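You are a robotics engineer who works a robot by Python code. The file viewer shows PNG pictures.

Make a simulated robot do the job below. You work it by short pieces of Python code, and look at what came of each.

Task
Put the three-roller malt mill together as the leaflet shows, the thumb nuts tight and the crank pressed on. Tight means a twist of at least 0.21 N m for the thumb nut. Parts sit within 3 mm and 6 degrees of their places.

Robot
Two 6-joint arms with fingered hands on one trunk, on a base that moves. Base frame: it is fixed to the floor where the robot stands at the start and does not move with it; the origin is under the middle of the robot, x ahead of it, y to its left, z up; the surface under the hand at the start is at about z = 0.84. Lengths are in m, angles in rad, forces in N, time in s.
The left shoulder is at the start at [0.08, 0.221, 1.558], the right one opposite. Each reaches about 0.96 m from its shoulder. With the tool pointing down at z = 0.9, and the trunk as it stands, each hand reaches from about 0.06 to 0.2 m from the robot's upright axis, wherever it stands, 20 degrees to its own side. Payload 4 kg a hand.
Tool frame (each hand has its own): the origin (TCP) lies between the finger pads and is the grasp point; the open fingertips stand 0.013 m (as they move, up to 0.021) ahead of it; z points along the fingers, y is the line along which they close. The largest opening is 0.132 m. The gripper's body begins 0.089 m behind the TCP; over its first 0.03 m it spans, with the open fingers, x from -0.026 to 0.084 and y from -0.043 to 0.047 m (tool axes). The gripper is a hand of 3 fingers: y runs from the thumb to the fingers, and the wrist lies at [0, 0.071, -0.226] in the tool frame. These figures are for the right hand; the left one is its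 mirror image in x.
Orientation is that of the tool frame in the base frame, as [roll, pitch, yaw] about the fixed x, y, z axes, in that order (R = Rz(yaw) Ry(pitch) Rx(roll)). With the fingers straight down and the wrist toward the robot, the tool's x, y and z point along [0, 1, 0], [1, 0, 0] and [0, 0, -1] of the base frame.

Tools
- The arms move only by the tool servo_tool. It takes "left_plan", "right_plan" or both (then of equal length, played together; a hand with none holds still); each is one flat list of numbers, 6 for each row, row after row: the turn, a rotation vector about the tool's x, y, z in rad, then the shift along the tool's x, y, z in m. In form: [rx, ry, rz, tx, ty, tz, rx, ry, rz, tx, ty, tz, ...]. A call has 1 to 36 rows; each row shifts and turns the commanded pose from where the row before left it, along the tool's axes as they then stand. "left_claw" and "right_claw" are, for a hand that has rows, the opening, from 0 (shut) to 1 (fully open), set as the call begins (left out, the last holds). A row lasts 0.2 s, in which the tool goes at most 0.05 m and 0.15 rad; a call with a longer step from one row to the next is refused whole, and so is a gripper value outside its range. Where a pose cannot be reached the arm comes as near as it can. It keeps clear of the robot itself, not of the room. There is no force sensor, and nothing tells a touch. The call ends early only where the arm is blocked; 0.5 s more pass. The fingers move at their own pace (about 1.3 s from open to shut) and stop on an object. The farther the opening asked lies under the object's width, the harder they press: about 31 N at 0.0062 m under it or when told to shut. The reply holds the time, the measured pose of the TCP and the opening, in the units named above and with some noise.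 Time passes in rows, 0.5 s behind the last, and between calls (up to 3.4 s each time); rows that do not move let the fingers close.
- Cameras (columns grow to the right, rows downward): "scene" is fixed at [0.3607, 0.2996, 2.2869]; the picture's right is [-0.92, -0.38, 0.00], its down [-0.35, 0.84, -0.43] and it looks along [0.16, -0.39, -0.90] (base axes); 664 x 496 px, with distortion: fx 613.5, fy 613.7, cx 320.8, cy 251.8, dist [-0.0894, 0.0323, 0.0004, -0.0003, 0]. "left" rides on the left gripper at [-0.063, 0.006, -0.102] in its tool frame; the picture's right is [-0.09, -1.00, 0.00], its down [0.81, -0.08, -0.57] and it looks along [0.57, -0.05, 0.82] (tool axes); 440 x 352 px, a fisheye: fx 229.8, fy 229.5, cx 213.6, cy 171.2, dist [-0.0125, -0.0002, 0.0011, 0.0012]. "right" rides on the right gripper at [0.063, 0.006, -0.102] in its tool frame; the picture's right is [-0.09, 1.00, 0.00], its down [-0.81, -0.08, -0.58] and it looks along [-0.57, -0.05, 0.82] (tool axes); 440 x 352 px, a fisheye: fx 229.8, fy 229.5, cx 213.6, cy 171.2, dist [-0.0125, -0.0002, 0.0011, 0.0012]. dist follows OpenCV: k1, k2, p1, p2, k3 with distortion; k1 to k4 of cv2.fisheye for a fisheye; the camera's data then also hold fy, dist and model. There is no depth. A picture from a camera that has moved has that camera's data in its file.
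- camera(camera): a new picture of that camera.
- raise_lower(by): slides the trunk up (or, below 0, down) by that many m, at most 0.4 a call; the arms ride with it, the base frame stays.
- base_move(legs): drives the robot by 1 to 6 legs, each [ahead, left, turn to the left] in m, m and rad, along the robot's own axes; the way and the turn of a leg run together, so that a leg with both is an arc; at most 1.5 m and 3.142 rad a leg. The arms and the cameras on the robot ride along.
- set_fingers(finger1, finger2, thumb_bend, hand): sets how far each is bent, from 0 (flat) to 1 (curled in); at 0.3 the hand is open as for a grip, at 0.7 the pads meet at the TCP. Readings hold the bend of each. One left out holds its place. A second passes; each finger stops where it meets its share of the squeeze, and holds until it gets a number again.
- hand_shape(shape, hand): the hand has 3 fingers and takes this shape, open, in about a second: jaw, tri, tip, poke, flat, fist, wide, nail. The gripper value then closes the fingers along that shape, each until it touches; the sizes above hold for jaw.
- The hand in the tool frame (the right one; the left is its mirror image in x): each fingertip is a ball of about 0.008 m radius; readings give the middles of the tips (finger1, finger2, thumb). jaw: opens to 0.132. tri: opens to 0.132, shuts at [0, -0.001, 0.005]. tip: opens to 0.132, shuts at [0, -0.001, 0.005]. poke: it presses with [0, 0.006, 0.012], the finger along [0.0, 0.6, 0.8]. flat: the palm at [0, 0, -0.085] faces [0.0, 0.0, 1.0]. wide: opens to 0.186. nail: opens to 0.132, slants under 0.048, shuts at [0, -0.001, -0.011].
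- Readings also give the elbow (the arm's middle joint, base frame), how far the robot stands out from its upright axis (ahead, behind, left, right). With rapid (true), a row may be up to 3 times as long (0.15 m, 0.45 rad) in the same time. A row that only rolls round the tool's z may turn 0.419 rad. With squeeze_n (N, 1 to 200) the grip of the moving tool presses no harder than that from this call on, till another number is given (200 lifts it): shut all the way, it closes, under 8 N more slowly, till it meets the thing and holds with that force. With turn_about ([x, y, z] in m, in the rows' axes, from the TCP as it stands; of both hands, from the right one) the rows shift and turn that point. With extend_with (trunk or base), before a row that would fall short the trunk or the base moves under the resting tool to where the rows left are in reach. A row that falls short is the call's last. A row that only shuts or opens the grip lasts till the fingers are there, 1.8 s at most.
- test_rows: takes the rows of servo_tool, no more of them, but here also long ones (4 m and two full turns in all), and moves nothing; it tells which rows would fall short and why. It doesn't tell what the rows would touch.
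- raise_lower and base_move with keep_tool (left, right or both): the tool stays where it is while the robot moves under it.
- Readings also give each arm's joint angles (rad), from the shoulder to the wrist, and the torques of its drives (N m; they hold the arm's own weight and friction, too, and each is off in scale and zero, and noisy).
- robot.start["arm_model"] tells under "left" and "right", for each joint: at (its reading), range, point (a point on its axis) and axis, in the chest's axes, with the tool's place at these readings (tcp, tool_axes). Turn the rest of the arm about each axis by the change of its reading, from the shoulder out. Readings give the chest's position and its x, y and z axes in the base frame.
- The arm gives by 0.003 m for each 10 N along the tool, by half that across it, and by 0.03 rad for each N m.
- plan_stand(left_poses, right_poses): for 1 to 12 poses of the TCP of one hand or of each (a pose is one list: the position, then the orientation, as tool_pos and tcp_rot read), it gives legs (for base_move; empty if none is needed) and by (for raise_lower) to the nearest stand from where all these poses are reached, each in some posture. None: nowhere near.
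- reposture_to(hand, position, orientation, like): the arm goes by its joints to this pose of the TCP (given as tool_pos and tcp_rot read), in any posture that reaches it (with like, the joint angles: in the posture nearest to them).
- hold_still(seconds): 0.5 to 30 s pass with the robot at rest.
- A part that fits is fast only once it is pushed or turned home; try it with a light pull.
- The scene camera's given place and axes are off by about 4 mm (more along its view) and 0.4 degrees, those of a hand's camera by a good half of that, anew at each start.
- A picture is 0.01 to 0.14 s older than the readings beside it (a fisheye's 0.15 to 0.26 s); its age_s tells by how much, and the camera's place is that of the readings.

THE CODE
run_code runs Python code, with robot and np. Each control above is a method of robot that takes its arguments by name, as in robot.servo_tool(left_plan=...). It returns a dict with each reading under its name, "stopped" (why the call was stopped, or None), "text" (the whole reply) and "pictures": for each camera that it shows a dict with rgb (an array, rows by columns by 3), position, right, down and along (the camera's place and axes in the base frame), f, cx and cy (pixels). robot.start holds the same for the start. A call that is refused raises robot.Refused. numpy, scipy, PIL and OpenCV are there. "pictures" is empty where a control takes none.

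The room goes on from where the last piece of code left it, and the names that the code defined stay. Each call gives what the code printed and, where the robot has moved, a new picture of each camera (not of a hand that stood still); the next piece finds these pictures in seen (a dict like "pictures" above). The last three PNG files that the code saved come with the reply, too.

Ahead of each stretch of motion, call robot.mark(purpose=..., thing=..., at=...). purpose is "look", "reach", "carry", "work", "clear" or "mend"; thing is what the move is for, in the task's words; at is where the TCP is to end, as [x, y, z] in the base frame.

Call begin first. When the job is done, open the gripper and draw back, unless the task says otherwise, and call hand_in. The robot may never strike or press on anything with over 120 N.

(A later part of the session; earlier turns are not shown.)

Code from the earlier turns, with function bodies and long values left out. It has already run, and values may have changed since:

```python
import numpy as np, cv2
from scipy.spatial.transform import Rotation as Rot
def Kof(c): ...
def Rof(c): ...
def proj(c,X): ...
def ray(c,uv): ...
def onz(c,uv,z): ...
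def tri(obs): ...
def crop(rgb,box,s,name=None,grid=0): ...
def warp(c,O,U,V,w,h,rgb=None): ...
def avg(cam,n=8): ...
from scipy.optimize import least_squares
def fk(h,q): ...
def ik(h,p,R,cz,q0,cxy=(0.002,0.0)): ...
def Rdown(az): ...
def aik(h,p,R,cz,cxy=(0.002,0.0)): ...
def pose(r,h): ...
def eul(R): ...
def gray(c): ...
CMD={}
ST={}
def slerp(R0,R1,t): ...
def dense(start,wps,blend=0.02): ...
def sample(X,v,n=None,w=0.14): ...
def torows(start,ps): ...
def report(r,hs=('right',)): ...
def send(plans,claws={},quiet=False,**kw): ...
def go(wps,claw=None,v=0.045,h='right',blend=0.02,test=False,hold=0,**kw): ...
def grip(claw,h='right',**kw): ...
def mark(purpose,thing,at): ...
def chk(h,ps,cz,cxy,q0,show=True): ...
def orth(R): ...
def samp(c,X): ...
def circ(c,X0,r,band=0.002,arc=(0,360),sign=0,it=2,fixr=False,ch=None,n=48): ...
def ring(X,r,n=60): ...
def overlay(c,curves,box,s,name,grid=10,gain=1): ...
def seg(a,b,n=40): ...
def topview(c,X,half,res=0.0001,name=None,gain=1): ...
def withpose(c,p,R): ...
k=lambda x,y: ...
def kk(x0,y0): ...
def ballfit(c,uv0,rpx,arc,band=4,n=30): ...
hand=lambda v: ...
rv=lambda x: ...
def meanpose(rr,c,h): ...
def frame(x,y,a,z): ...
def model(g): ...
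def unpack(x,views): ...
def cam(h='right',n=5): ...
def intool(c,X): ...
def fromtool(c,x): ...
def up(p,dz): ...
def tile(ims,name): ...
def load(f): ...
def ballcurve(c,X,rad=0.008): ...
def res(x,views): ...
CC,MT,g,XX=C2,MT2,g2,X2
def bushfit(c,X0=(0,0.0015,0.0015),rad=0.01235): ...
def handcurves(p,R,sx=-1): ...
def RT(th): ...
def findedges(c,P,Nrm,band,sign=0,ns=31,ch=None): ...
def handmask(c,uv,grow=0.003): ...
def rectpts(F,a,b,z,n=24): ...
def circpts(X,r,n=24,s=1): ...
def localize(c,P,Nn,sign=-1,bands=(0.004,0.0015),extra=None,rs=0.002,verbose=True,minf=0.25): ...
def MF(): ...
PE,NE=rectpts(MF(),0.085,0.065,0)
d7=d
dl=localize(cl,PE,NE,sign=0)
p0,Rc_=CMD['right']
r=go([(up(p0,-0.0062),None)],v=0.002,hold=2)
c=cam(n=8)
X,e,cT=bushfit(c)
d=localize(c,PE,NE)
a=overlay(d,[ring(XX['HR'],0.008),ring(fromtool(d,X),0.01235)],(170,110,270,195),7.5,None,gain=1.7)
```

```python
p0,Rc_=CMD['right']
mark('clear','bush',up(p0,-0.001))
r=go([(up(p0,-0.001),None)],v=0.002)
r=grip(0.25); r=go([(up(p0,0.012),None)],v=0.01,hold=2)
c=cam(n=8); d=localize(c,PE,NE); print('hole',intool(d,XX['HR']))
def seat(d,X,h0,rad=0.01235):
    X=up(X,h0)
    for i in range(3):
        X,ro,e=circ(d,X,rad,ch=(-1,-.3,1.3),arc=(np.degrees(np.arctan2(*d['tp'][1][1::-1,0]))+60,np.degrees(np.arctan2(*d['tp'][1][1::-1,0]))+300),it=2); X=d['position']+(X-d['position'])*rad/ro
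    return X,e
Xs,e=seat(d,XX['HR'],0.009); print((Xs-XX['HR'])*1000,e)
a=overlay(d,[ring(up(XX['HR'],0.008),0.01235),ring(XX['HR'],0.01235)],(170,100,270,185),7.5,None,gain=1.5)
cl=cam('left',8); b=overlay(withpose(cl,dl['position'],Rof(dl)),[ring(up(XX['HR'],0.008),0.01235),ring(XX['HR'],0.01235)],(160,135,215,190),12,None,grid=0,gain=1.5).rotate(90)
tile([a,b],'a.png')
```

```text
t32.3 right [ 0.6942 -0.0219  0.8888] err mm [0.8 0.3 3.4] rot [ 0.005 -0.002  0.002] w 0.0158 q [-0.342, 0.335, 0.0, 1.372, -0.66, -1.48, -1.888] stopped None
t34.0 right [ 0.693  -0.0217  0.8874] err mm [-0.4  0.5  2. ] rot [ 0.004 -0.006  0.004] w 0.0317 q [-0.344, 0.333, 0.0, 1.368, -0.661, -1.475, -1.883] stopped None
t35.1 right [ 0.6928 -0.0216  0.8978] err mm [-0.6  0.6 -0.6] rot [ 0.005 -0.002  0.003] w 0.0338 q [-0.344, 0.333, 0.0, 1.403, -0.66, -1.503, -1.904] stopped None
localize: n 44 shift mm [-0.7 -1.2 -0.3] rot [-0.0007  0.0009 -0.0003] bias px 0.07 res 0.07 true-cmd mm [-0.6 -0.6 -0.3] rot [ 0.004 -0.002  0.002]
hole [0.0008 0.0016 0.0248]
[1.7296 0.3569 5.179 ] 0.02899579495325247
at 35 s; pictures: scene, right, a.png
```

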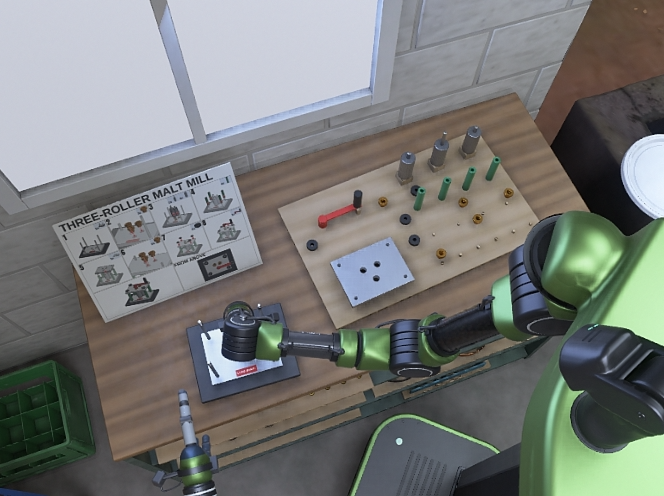

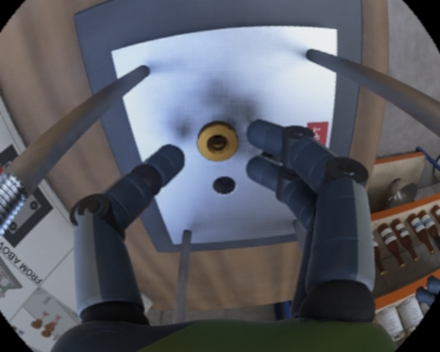

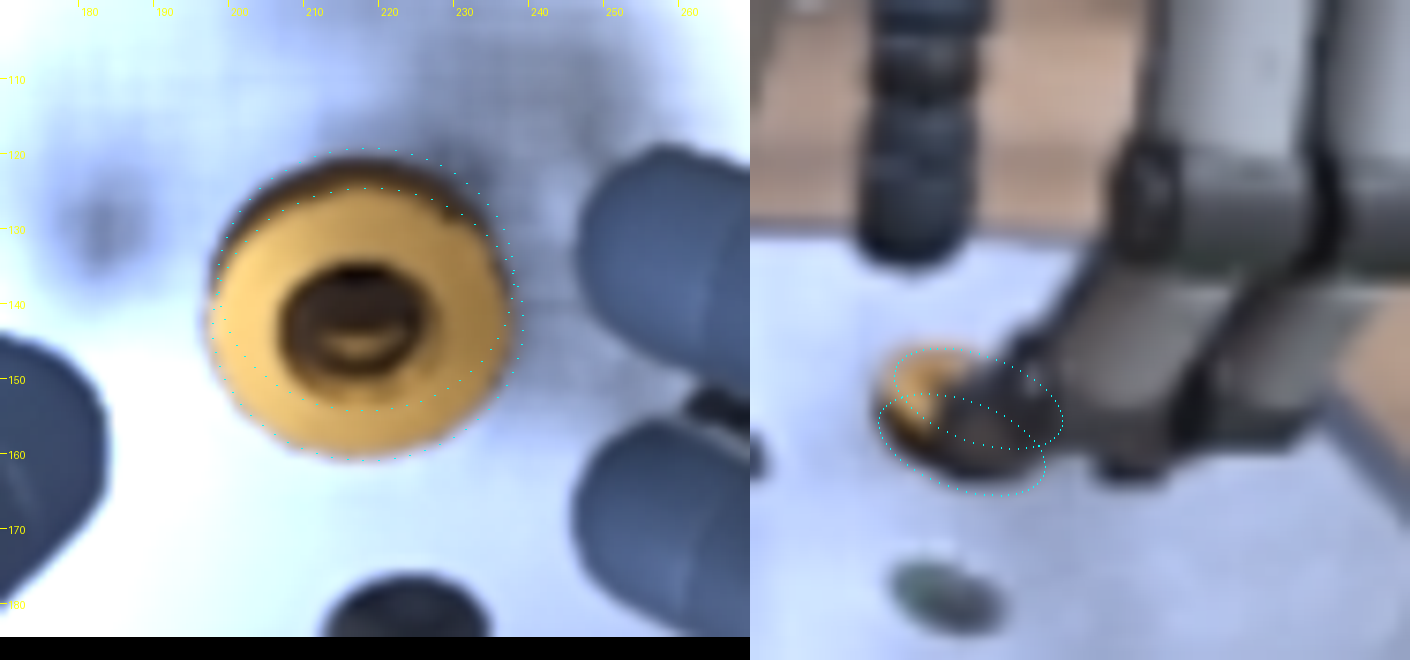

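```python
B=XX['bush2'].copy(); Rg=Rdown(100); bt=np.array([0.0002,0.002,0])
pg=np.r_[(B-Rg@bt)[:2],0.8750]; p0=CMD['right'][0]
W=[(up(p0,0.145),None),(np.array([0.62,-0.2,1.04]),Rdown(112)),(up(pg,0.125),Rg),(up(pg,0.03),Rg)]
mark('reach','bush',pg)
r=go(W,claw=0.30,hold=2,blend=0.03)
def azof(c): return np.degrees(np.arctan2(c['tp'][1][1,0],c['tp'][1][0,0]))
def findbush(c,B):
    a=azof(c); X,ro,e=circ(c,B,0.01235,ch=(-1,-.3,1.3),arc=(a+60,a+300),band=0.005,fixr=True); X,ro,e=circ(c,X,0.01235,ch=(-1,-.3,1.3),arc=(a+60,a+300)); return X,ro,e
c=cam(); X,ro,e=findbush(c,B); print(X,ro,e,'tool',c['tp'][0],intool(c,X))
overlay(c,[ring(X,ro)]+[XX[n] for n in ('nut2','nut3','nut4','pBR','cBR','s1','r1','knob')],(0,0,440,260),3,'a.png',20)
```

```text
t40.1 right [ 0.5262 -0.5099  0.9034] err mm [ 0.5  0.  -1.6] rot [-0.002 -0.005  0.004] w 0.0393 q [0.735, 0.202, 0.0, 1.6, -0.424, -1.241, -2.461] stopped None
[ 0.5271 -0.5059  0.8733] 0.012417436167629343 0.03898853884114731 tool [ 0.526  -0.5104  0.9041] [-0.0017  0.0043  0.0308]
at 40 s; pictures: scene, right, a.png
```

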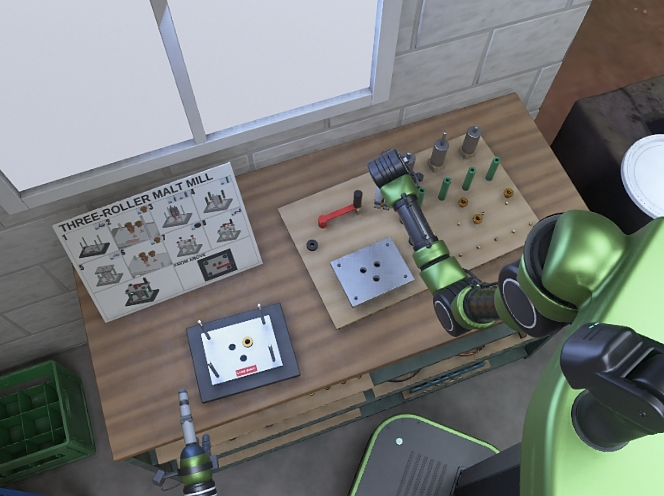

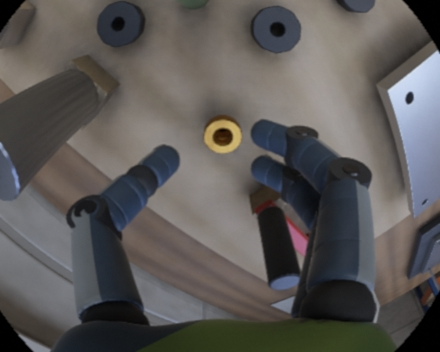

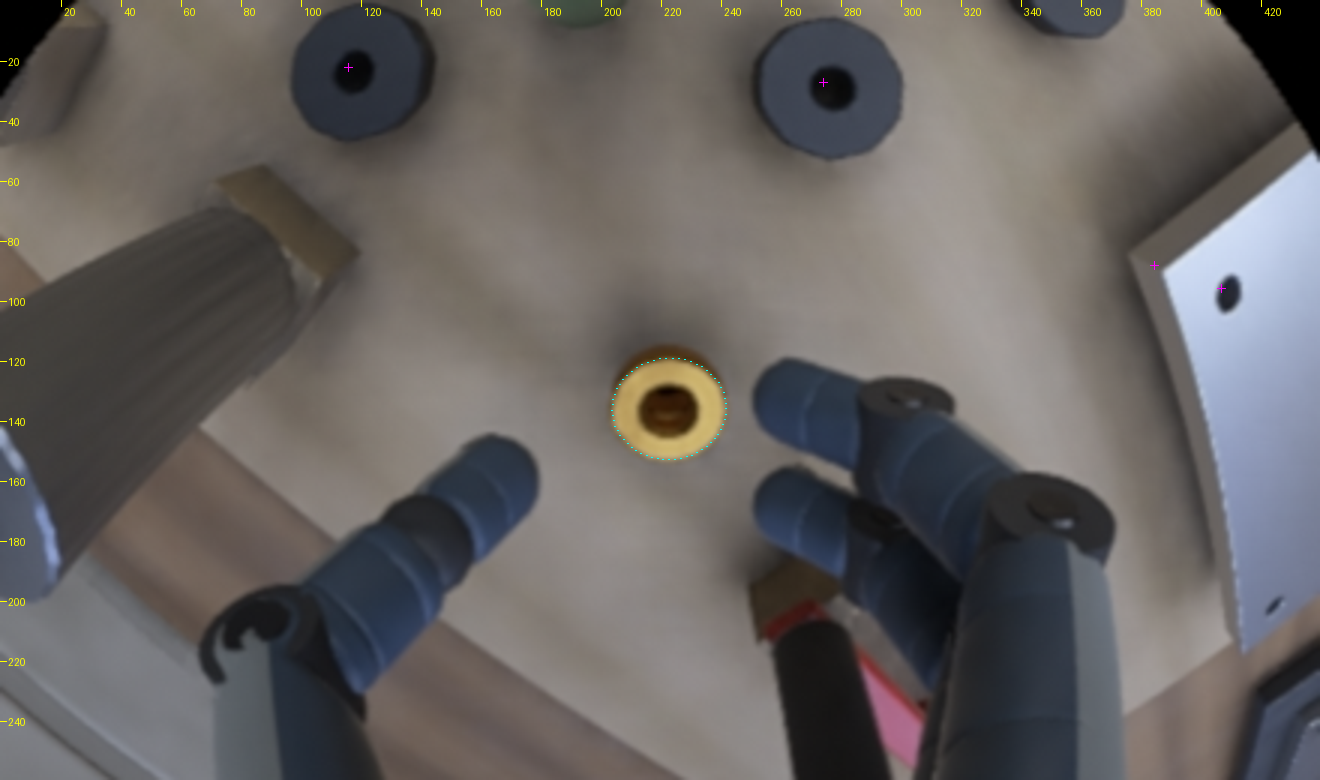

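```python
lib8=r'''
def pnp(c,pairs,rs=0.002,sig=0.5):
    p0=c['position']; R0=Rof(c); P=np.array([a for a,b in pairs]); uv=np.array([b for a,b in pairs])
    mk_=lambda x:withpose(c,p0+x[:3],Rot.from_rotvec(x[3:6]).as_matrix()@R0)
    s=least_squares(lambda x:np.r_[((proj(mk_(x),P)-uv)/sig).ravel(),x[:3]/0.002,x[3:]/rs],np.zeros(6),loss='soft_l1',x_scale=1e-3); x=s.x
    d=mk_(x); R=Rot.from_rotvec(x[3:6]).as_matrix(); d['tp']=(d['position']+R@(c['tp'][0]-p0),R@c['tp'][1])
    print('pnp shift',(x[:3]*1000).round(1),x[3:].round(4),'res',(s.fun[:-6]*sig).round(1),'true-cmd',((d['tp'][0]-c['cmd'][0])*1000).round(1))
    return d
def settle(t=0.5):
    ST['r']=robot.hold_still(seconds=t); return ST['r']
def close(n,t=0.6):
    r=grip(0.0,squeeze_n=n,quiet=True); r=settle(t); print('w',r['right_grip_width'],r['right_fingertips']); return r
def gam(c,box,s,g=0.6): return crop(255*(np.clip(c['rgb'],0,255)/255)**g,box,s)
'''
open('lib8.py','w').write(lib8); exec(lib8)
k3=lambda x,y:(x/3-.5,y/3-.5)
d=pnp(c,[(XX['nut2'],k3(833,88)),(XX['nut4'],k3(354,71)),(XX['pBR'],k3(1229,293)),(XX['cBR'],k3(1162,272)),(XX['cBL'],k3(1243,654)),(XX['pBL'],k3(1275,605)),(XX['bush2'],proj(c,X))])
X,ro,e=findbush(d,B); print(X,ro,intool(d,X))
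p0,Rc_=CMD['right']; dp=X-fromtool(d,[0.0002,0.002,0.0007]); print(dp)
r=go([(p0+dp*[1,1,0.5],None),(p0+dp,None)],v=0.012,blend=0.005,hold=1)
c=cam(); Xb,e,cT=bushfit(c); print('before closing',Xb,e, 'by height',intool(c,findbush(c,X)[0]))
if abs(Xb[2]-0.001)<0.002:
    close(7); c=cam(); Xb,e,cT=bushfit(c); print(Xb,e)
gam(c,(170,110,270,195),8).save('a.png')
```

```text
pnp shift [-0.8 -1.8 -1.3] [ 0.0002  0.0004 -0.0023] res [ 0.  -0.  -0.  -0.  -0.1  0.3  0.  -0.  -0.  -0.  -0.1  0.2 -0.  -0.5] true-cmd [-0.6 -2.3 -2.2]
[ 0.5256 -0.5079  0.8733] 0.012296354937598453 [-0.001   0.0043  0.0295]
[ 0.0009  0.0024 -0.0288]
t41.7 right [ 0.5279 -0.5061  0.8748] err mm [ 1.2  1.4 -1.4] rot [-0.002 -0.005  0.004] w 0.0393 q [0.728, 0.195, 0.0, 1.529, -0.44, -1.171, -2.419] stopped None
before closing [0.0006 0.0004 0.0029] 0.030792952928812522 by height [0.0009 0.0004 0.0023]
w 0.0169 [[0.0119, 0.0182, 0.0048], [-0.0125, 0.0136, 0.0047], [-0.0003, -0.0181, 0.0043]]
[0.0015 0.001  0.0003] 0.04968097192155277
at 44 s; pictures: scene, right, a.png
```

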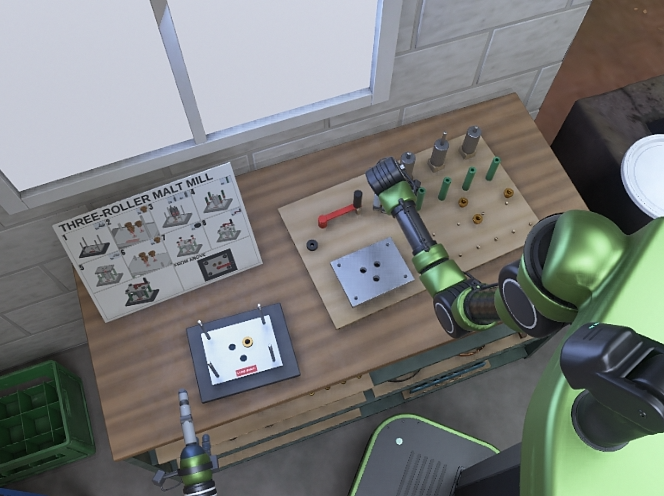

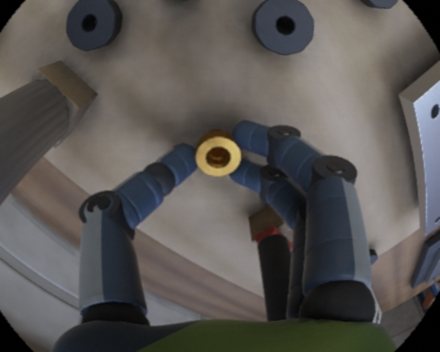

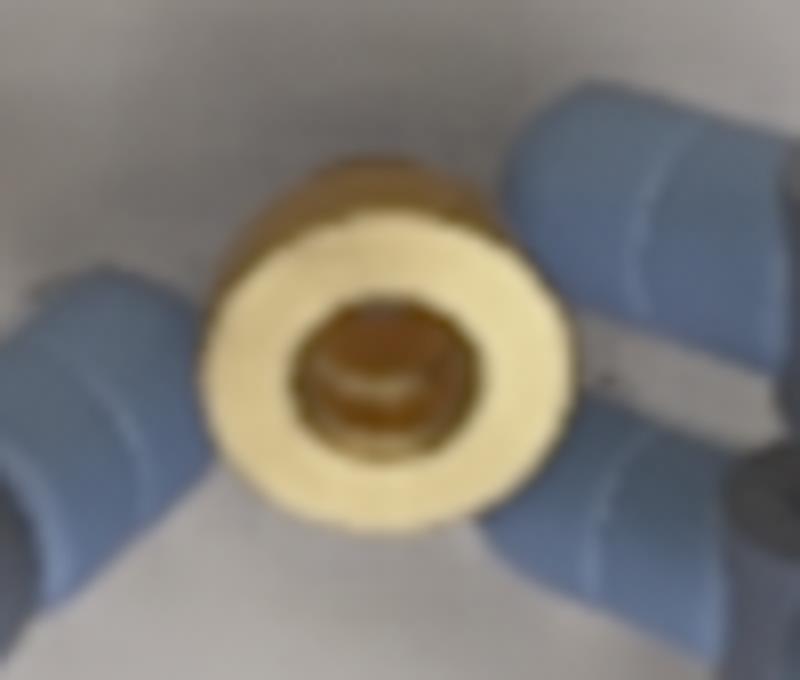

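```python
Rh=RT(-70); OFF=np.array([-0.0007,-0.0010,0])
ph=up(XX['HF'],0.030)-Rh@[0.0005,0.001,0]-OFF
p0=CMD['right'][0]
W=[(up(p0,0.10),None),(np.array([0.575,-0.33,1.035]),Rdown(112)),(up(ph,0.14),Rh),(up(ph,0.02),Rh)]
ps=sample(dense(CMD['right'],W+[(ph,Rh)],0.025),0.045)
mark('carry','bush',ph)
r=go(W+[(ph,Rh)],hold=3,blend=0.025)
print(r['right_fingertips'],r['right_grip_width'])
c=cam(n=8); X,e,cT=bushfit(c); d=localize(c,PE,NE); print('bush',X,e,'hole',intool(d,XX['HF']))
a=overlay(d,[ring(XX['HF'],0.008),ring(fromtool(d,X),0.01235)],(170,105,270,190),7.5,None,gain=1.5)
tile([a,gam(d,(170,105,270,190),7.5)],'a.png')
```

```text
t49.1 right [0.6895 0.0165 0.9054] err mm [ 2.5 -1.2  2.2] rot [ 0.003 -0.004  0.001] w 0.0169 q [-0.396, 0.295, 0.0, 1.478, -0.56, -1.344, -2.194] stopped None
[[0.0124, 0.0171, 0.0047], [-0.0125, 0.0136, 0.0047], [-0.0003, -0.0181, 0.0043]] 0.0169
localize: n 34 shift mm [-0.9 -0.  -0.1] rot [-0.0002  0.0003 -0.0001] bias px 0.02 res 0.06 true-cmd mm [ 1.7 -1.1  2.5] rot [ 0.002 -0.004  0.001]
bush [0.0003 0.0007 0.0024] 0.0892413528788575 hole [0.0018 0.0032 0.0325]
at 49 s; pictures: scene, right, a.png
```

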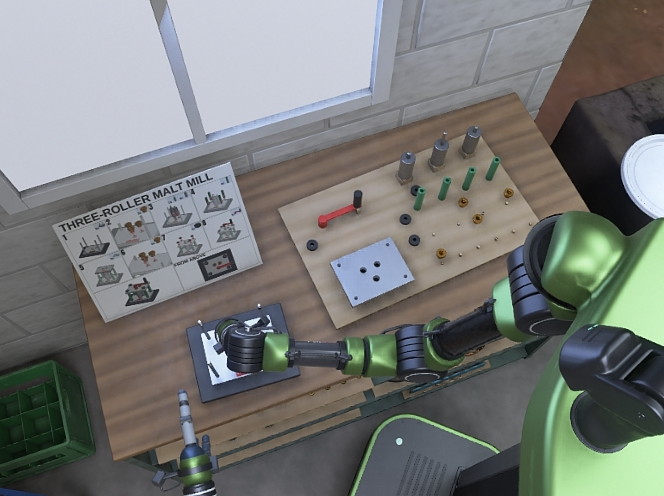

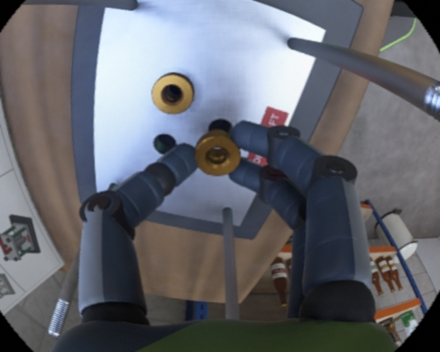

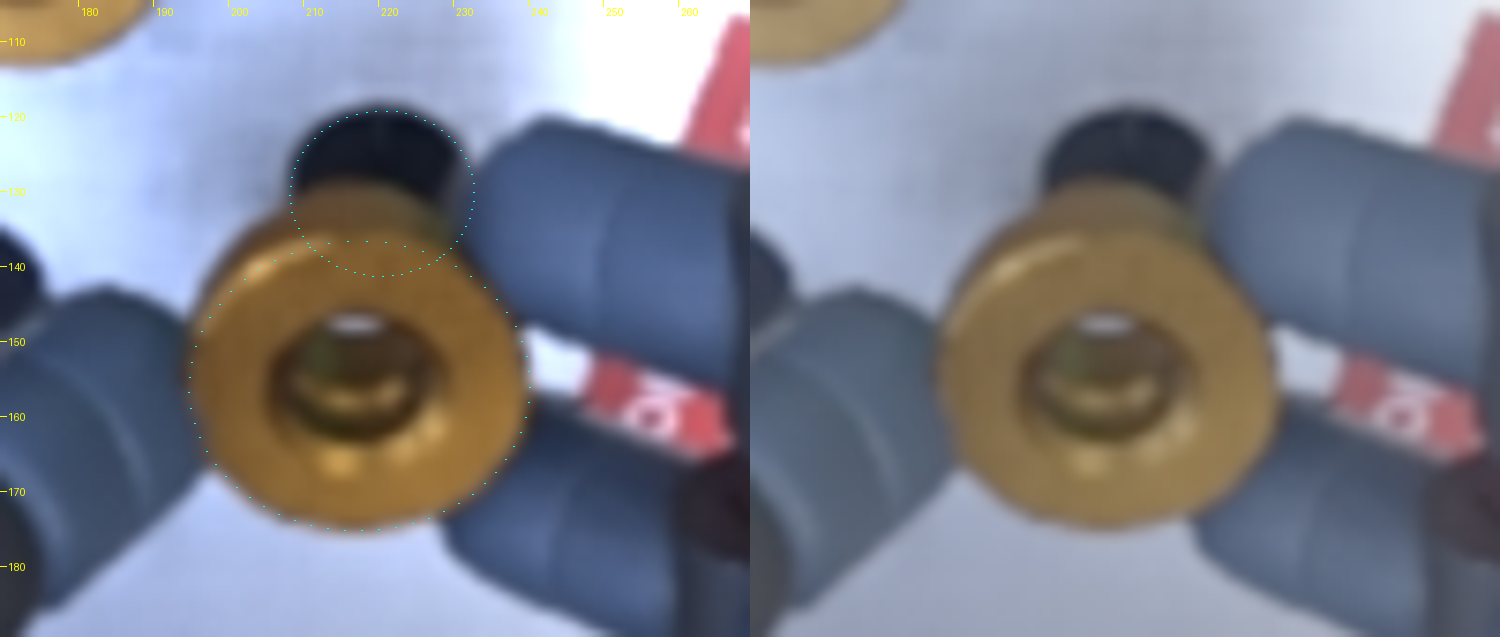

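```python
print(onz(cT,(217,148.9),0.020),onz(cT,(218.7,151.5),0.0195),proj(cT,[-0.005,0.0019,0.019]))
print('near edge of bore',onz(cT,(217,146.6),0.0025),onz(cT,(218.7,147.6),0.002))
for dd in (d7,d):
    ct=withpose(dd,*MT['right']); Xb,rb,e=circ(ct,[0,0.001,0.001],0.0066,sign=1,band=0.0015); print('chamfer',Xb,rb,e)
    im=dd['rgb']; x0=217 if dd is d else 219
    print(im[126:156,x0-1:x0+2].mean(1).round().T)
```

```text
[-0.0047  0.0003  0.02  ] [-0.0063  0.0012  0.0195] [219.6574 149.9837]
near edge of bore [0.0066 0.001  0.0025] [0.0062 0.0019 0.002 ]
chamfer [0.0007 0.0011 0.001 ] 0.005669738508326414 0.24026261997054488
[[ 21.  20.  20.  21.  34.  55.  66.  70.  70.  70.  72.  82.  90.  93.  95.  97.  97.  97.  98.  98.  95.  87.  99. 129. 125.  87.  47.  36.  39.
   39.]
 [ 25.  24.  23.  23.  31.  48.  55.  57.  56.  56.  57.  63.  70.  72.  73.  75.  76.  76.  76.  76.  75.  72.  94. 134. 133.  92.  45.  30.  32.
   31.]
 [ 36.  35.  33.  30.  31.  40.  41.  40.  39.  37.  36.  39.  41.  41.  42.  44.  44.  44.  44.  44.  48.  57.  99. 156. 159. 110.  51.  26.  23.
   22.]]
chamfer [0.0008 0.0008 0.001 ] 0.006852796755386465 0.04654730419152431
[[14. 16. 25. 40. 55. 63. 64. 64. 64. 66. 73. 80. 83. 85. 86. 86. 85. 83. 79. 73. 64. 79. 90. 59. 40. 42. 42. 40. 39. 39.]
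 [17. 17. 23. 34. 45. 50. 50. 50. 50. 51. 56. 60. 62. 63. 63. 63. 63. 61. 58. 54. 50. 72. 86. 55. 33. 33. 33. 31. 30. 29.]
 [25. 22. 24. 29. 34. 36. 34. 33. 32. 31. 32. 33. 33. 33. 33. 33. 33. 32. 31. 32. 39. 72. 90. 55. 27. 22. 21. 20. 19. 16.]]
at 49 s; pictures: none, as the robot has not moved
```

```python
def align(d,Xw,xt,v=0.006,hold=2,first=0.5):
    "move so that the world point Xw comes to lie at xt in the tool frame"
    p0,Rc_=CMD['right']; dp=np.array(Xw)-fromtool(d,xt); print('move mm',(dp*1000).round(1))
    W=[(p0+dp*[1,1,first],None),(p0+dp,None)] if abs(dp[2])>0.004 else [(p0+dp,None)]
    return go(W,v=v,blend=0.003,hold=hold)
def lookmill(H,P=None,Nn=None):
    c=cam(n=6); X,e,cT=bushfit(c); d=localize(c,PE if P is None else P,NE if Nn is None else Nn); print('bush',X,'hole',intool(d,H))
    a=overlay(d,[ring(H,0.008),ring(fromtool(d,X),0.01235)],(170,105,270,190),7.5,None,gain=1.5)
    tile([a,gam(d,(170,105,270,190),7.5)],'a.png'); return d,X
mark('carry','bush',up(XX['HF'],0.015))
align(d,XX['HF'],[0.0007,0.0006,0.0215]); d,X=lookmill(XX['HF'])
```

```text
move mm [ -2.8   0.4 -11. ]
t50.3 right [0.6858 0.0177 0.8941] err mm [ 1.6 -0.5  1.9] rot [ 0.003 -0.004  0.001] w 0.0169 q [-0.4, 0.286, 0.0, 1.456, -0.565, -1.319, -2.173] stopped None
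localize: n 33 shift mm [-1.3 -1.1 -0.1] rot [-0.0009  0.0012  0.0006] bias px 0.05 res 0.08 true-cmd mm [ 0.7 -1.7  1.5] rot [ 0.002 -0.003  0.001]
bush [0.0005 0.0007 0.002 ] hole [-0.0004  0.      0.0204]
at 50 s; pictures: scene, right, a.png
```

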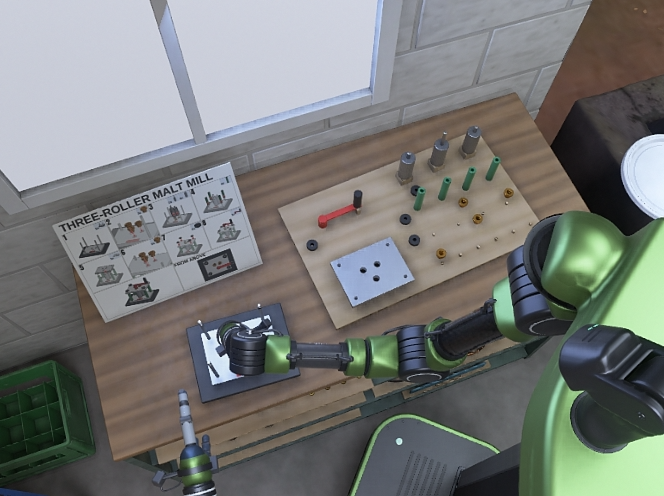

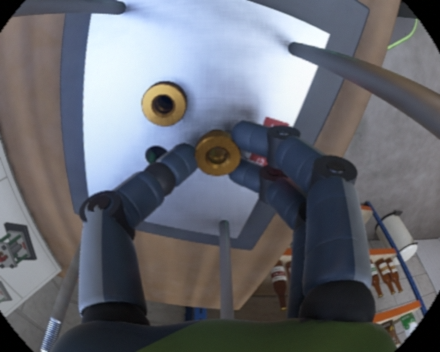

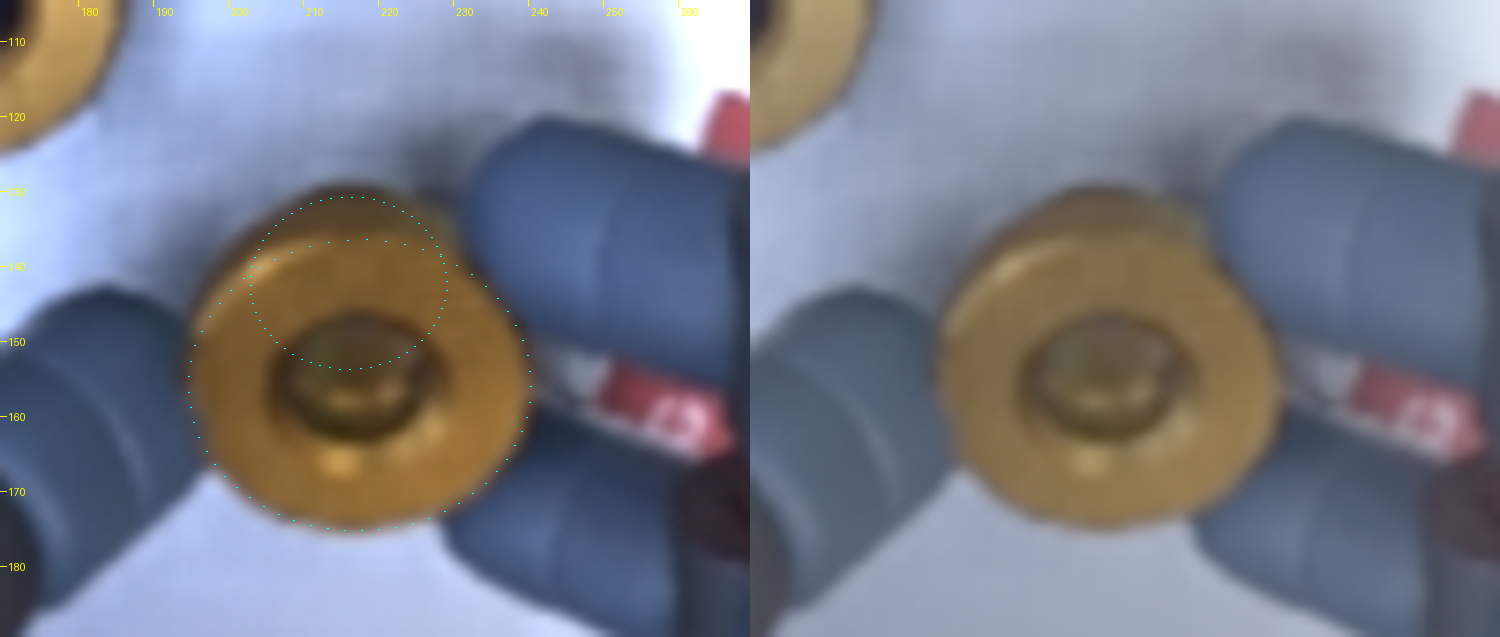

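```python
align(d,XX['HF'],[0.0006,0.0006,0.0206],hold=1); d,X=lookmill(XX['HF'])
h=intool(d,XX['HF'])
if np.hypot(h[0]-0.0006,h[1]-0.0006)<0.0006:
    p0=CMD['right'][0]; r=go([(up(p0,0.0135-h[2]),None)],v=0.002,hold=2); print(r['right_fingertips'],r['right_joint torques']); d,X=lookmill(XX['HF'])
```

```text
move mm [1.  0.5 0.2]
t50.8 right [0.6859 0.0177 0.8942] err mm [ 0.6 -1.   1.8] rot [ 0.003 -0.004  0.001] w 0.0169 q [-0.4, 0.286, 0.0, 1.456, -0.565, -1.319, -2.173] stopped None
localize: n 32 shift mm [-1.  -1.3 -0.3] rot [-0.0006  0.0007  0.0005] bias px 0.05 res 0.05 true-cmd mm [ 0.1 -2.4  1.3] rot [ 0.002 -0.004  0.001]
bush [0.0007 0.0007 0.0018] hole [-0.0003  0.0005  0.0204]
at 51 s; pictures: scene, a.png
```

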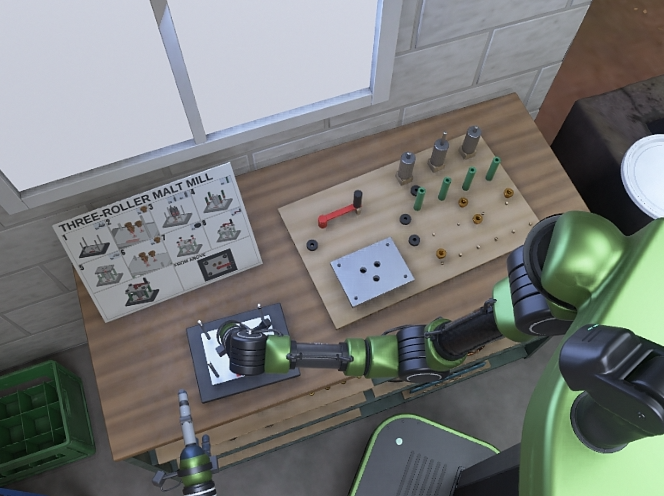

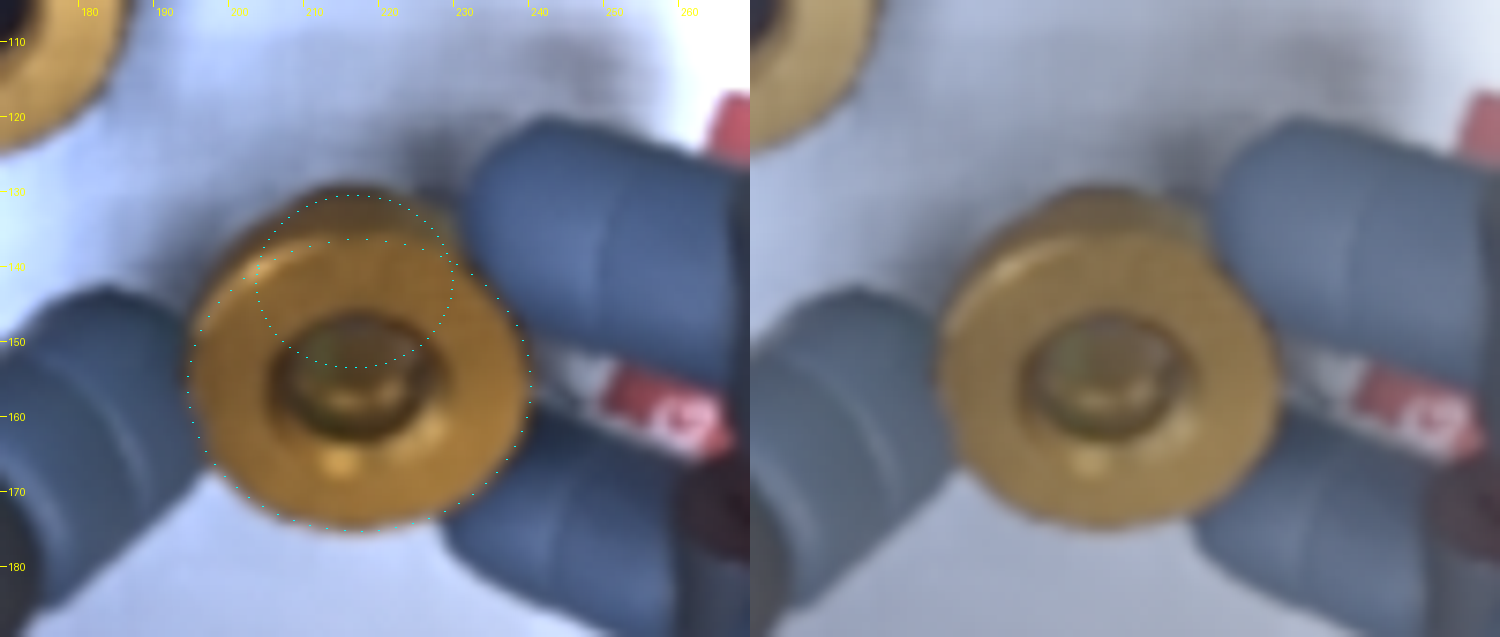

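```python
p0,Rc_=CMD['right']; p1=p0+Rc_@[-0.0009,0,0]
r=go([(p1,None),(up(p1,-0.0068),None)],v=0.0015,blend=0.001,hold=2); print(r['right_fingertips'],r['right_joint torques']); d,X=lookmill(XX['HF'])
```

```text
t53.1 right [0.6885 0.0201 0.8877] err mm [2.8 0.6 2.1] rot [ 0.002 -0.009  0.001] w 0.0175 q [-0.401, 0.29, 0.0, 1.435, -0.569, -1.304, -2.161] stopped None
[[0.0116, 0.0153, 0.004], [-0.0124, 0.0127, 0.0047], [-0.0003, -0.0181, 0.0043]] [0.22, 11.09, 0.57, 5.55, -0.24, -0.43, 0.05]
localize: n 31 shift mm [-2.  -1.2  0.7] rot [-0.0001  0.0001  0.0003] bias px -0.02 res 0.08 true-cmd mm [ 1.1 -1.2  2.7] rot [ 0.002 -0.008  0.001]
bush [0.0013 0.0007 0.0007] hole [0.0022 0.0007 0.015 ]
at 53 s; pictures: scene, right, a.png
```

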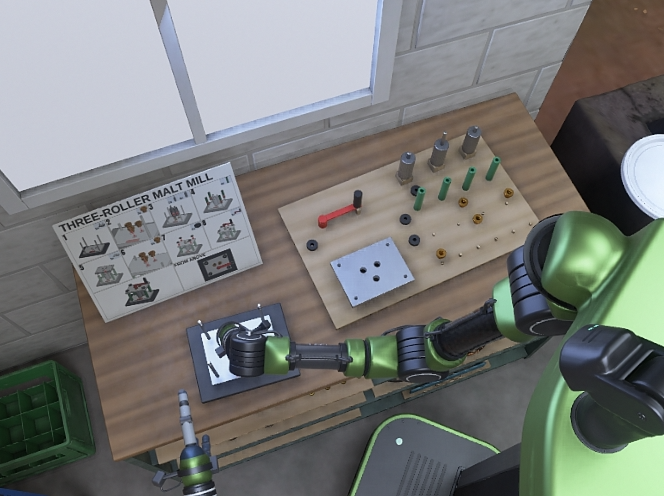

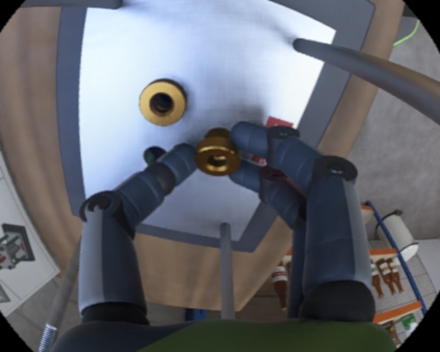

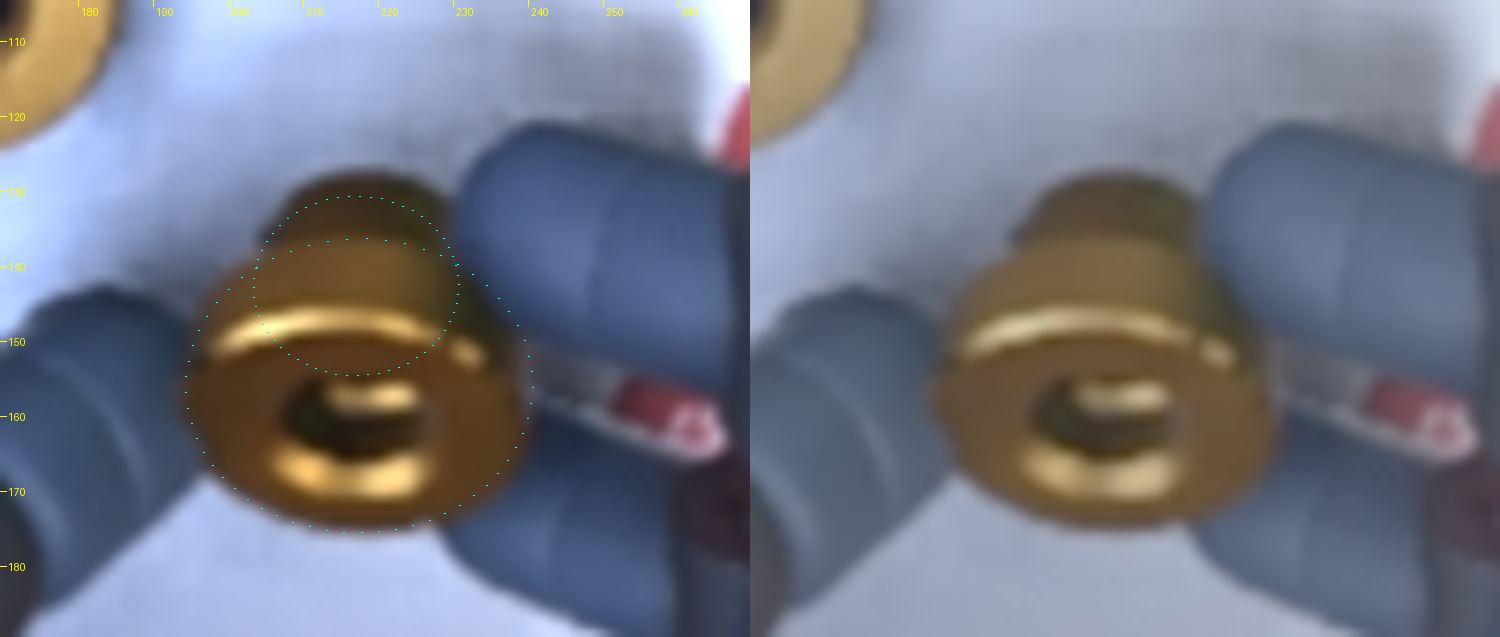

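```python
p0,Rc_=CMD['right']; F=MF(); spot=F(-0.012,-0.038,0)
dp=spot-fromtool(d,[0.004,0.0007,0.015]); dp[2]=0; print(dp)
mark('mend','bush',up(p0+dp,0.006))
r=go([(up(p0,0.011),None),(up(p0+dp,0.011),None)],v=0.006,blend=0.002,hold=1); print(r['right_fingertips']); d,X=lookmill(spot)
cl=cam('left',8); gam(cl,(140,125,215,190),10).rotate(90).save('b.png')
```

```text
[0.001  0.0207 0.    ]
t54.9 right [0.6884 0.0401 0.8986] err mm [ 1.7 -0.1  2. ] rot [ 0.006 -0.004  0.001] w 0.0169 q [-0.44, 0.314, 0.0, 1.429, -0.581, -1.344, -2.142] stopped None
[[0.0114, 0.0157, 0.0057], [-0.0124, 0.0127, 0.0047], [-0.0006, -0.0176, 0.0031]]
localize: n 34 shift mm [-1.1 -2.6  0.2] rot [-0.0007  0.0007  0.0004] bias px 0.02 res 0.07 true-cmd mm [-0.1 -2.9  2.2] rot [ 0.003 -0.005  0.002]
bush [ 0.0083  0.003  -0.0088] hole [0.002  0.0006 0.0256]
at 55 s; pictures: scene, right, a.png, b.png
```

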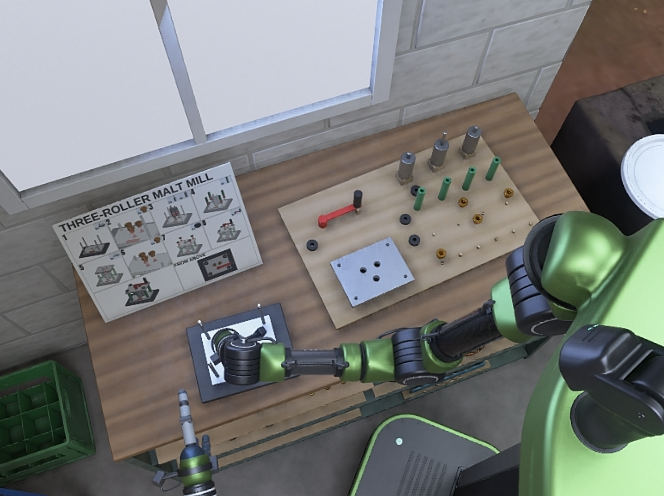

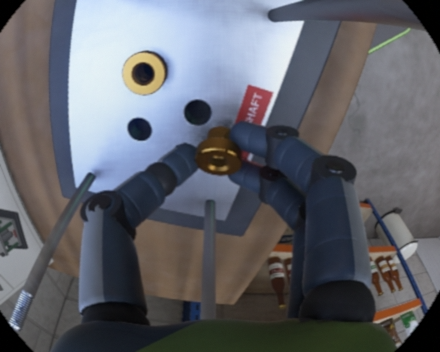

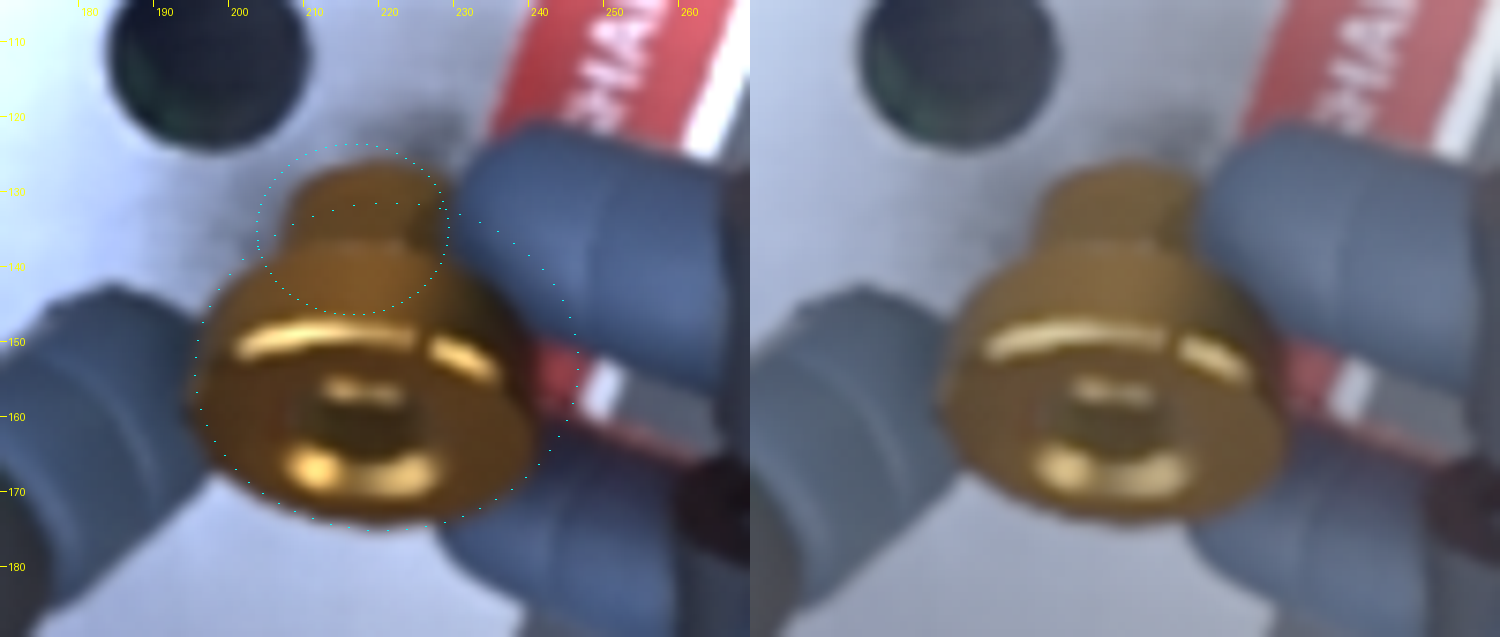

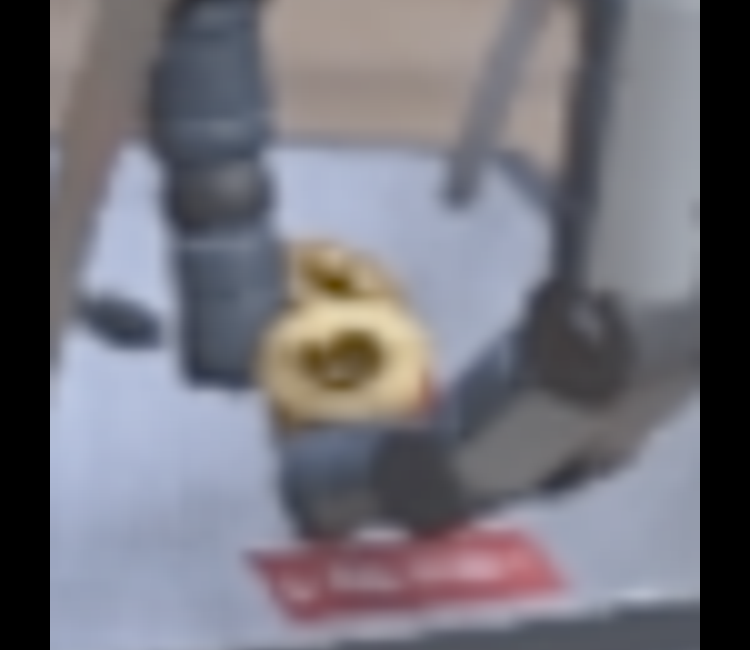

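```python
def tring(X,ax,r,n=60):
    ax=np.array(ax)/np.linalg.norm(ax); a=np.cross(ax,[0,1,0.]); a/=np.linalg.norm(a); b=np.cross(ax,a); t=np.linspace(0,2*np.pi,n)
    return np.array(X)+r*(np.outer(np.cos(t),a)+np.outer(np.sin(t),b))
cT=withpose(d,*MT['right']); q=lambda x,y:(x/7.5+170-.5,y/7.5+105-.5)
sets=[(0,0.0115,[q(300,335),q(370,332),q(460,355),q(250,345)]),(0.0005,0.0122,[q(190,410),q(225,475),q(300,515),q(380,531),q(450,521),q(520,485),q(538,440)]),(0.008,0.0122,[q(370,240),q(280,250),q(215,300),q(440,258)]),(0.019,0.0072,[q(375,160),q(315,178),q(290,210),q(430,172)])]
def f(x):
    ax=np.array([np.sin(x[3]),np.sin(x[4]),np.cos(x[3])]); ax/=np.linalg.norm(ax); o=[]
    for dz,rr,pts in sets:
        uv=proj(cT,tring(x[:3]+ax*dz,ax,rr,720)); o+=[np.min(np.linalg.norm(uv-p,axis=1)) for p in pts]
    return o
s=least_squares(f,[-0.001,0.001,-0.001,0.4,0.05],x_scale=[1e-3]*3+[.03]*2); x=s.x; print(x,np.round(s.fun,1))
ax=np.array([np.sin(x[3]),np.sin(x[4]),np.cos(x[3])]); ax/=np.linalg.norm(ax); rb=tring(x[:3]+ax*0.019,ax,0.0072); print('lowest',rb[np.argmax(rb[:,2])])
overlay(cT,[tring(x[:3]+ax*dz,ax,rr) for dz,rr,_ in sets],(170,105,270,190),9,'a.png',gain=1.5)
```

```text
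[ 0.0009  0.0009 -0.0046  0.3776  0.1386] [0.3 0.5 0.6 0.8 0.3 0.1 0.1 0.6 0.2 0.1 0.3 0.9 0.7 0.7 1.4 0.8 0.6 0.4 0.6]
lowest [0.0016 0.0012 0.0157]
at 55 s; pictures: a.png
```

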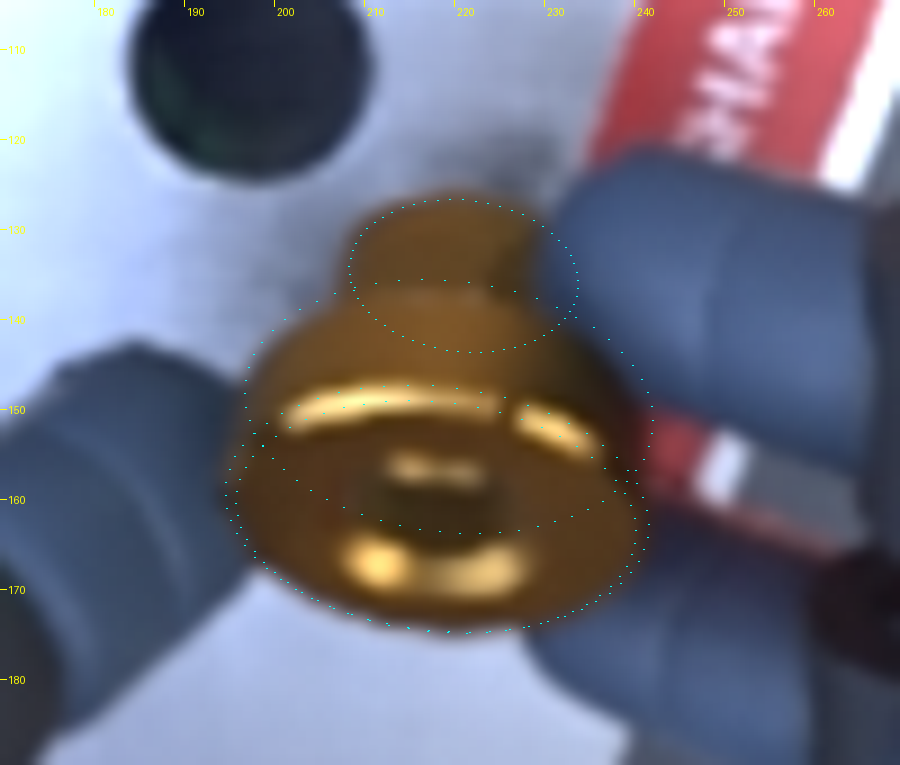

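```python
p0,Rc_=CMD['right']; p1=up(p0,-0.0105); p2=p1+Rc_@[0.0065,0.0015,0]
mark('mend','bush',p2)
r=go([(p1,None),(p2,None)],v=0.003,blend=0.001,hold=2); print(r['right_fingertips'],r['right_joint torques']); d,X=lookmill(XX['HF'])
```

```text
t57.0 right [0.6826 0.0359 0.8883] err mm [0.6 0.5 2.2] rot [ 0.005 -0.005 -0.001] w 0.0162 q [-0.436, 0.295, 0.0, 1.426, -0.583, -1.323, -2.129] stopped None
[[0.0114, 0.0157, 0.0057], [-0.0118, 0.0122, 0.0039], [0.0001, -0.0154, 0.0027]] [0.9, 12.54, 0.78, 6.21, -0.36, -0.22, -0.03]
localize: n 35 shift mm [-1.6 -1.7 -0.2] rot [-0.0009  0.0014  0.0017] bias px 0.04 res 0.06 true-cmd mm [-0.8 -0.7  2.1] rot [ 0.002 -0.003  0.001]
bush [ 0.0056  0.002  -0.0075] hole [ 0.0133 -0.0126  0.0149]
at 57 s; pictures: scene, right, a.png
```

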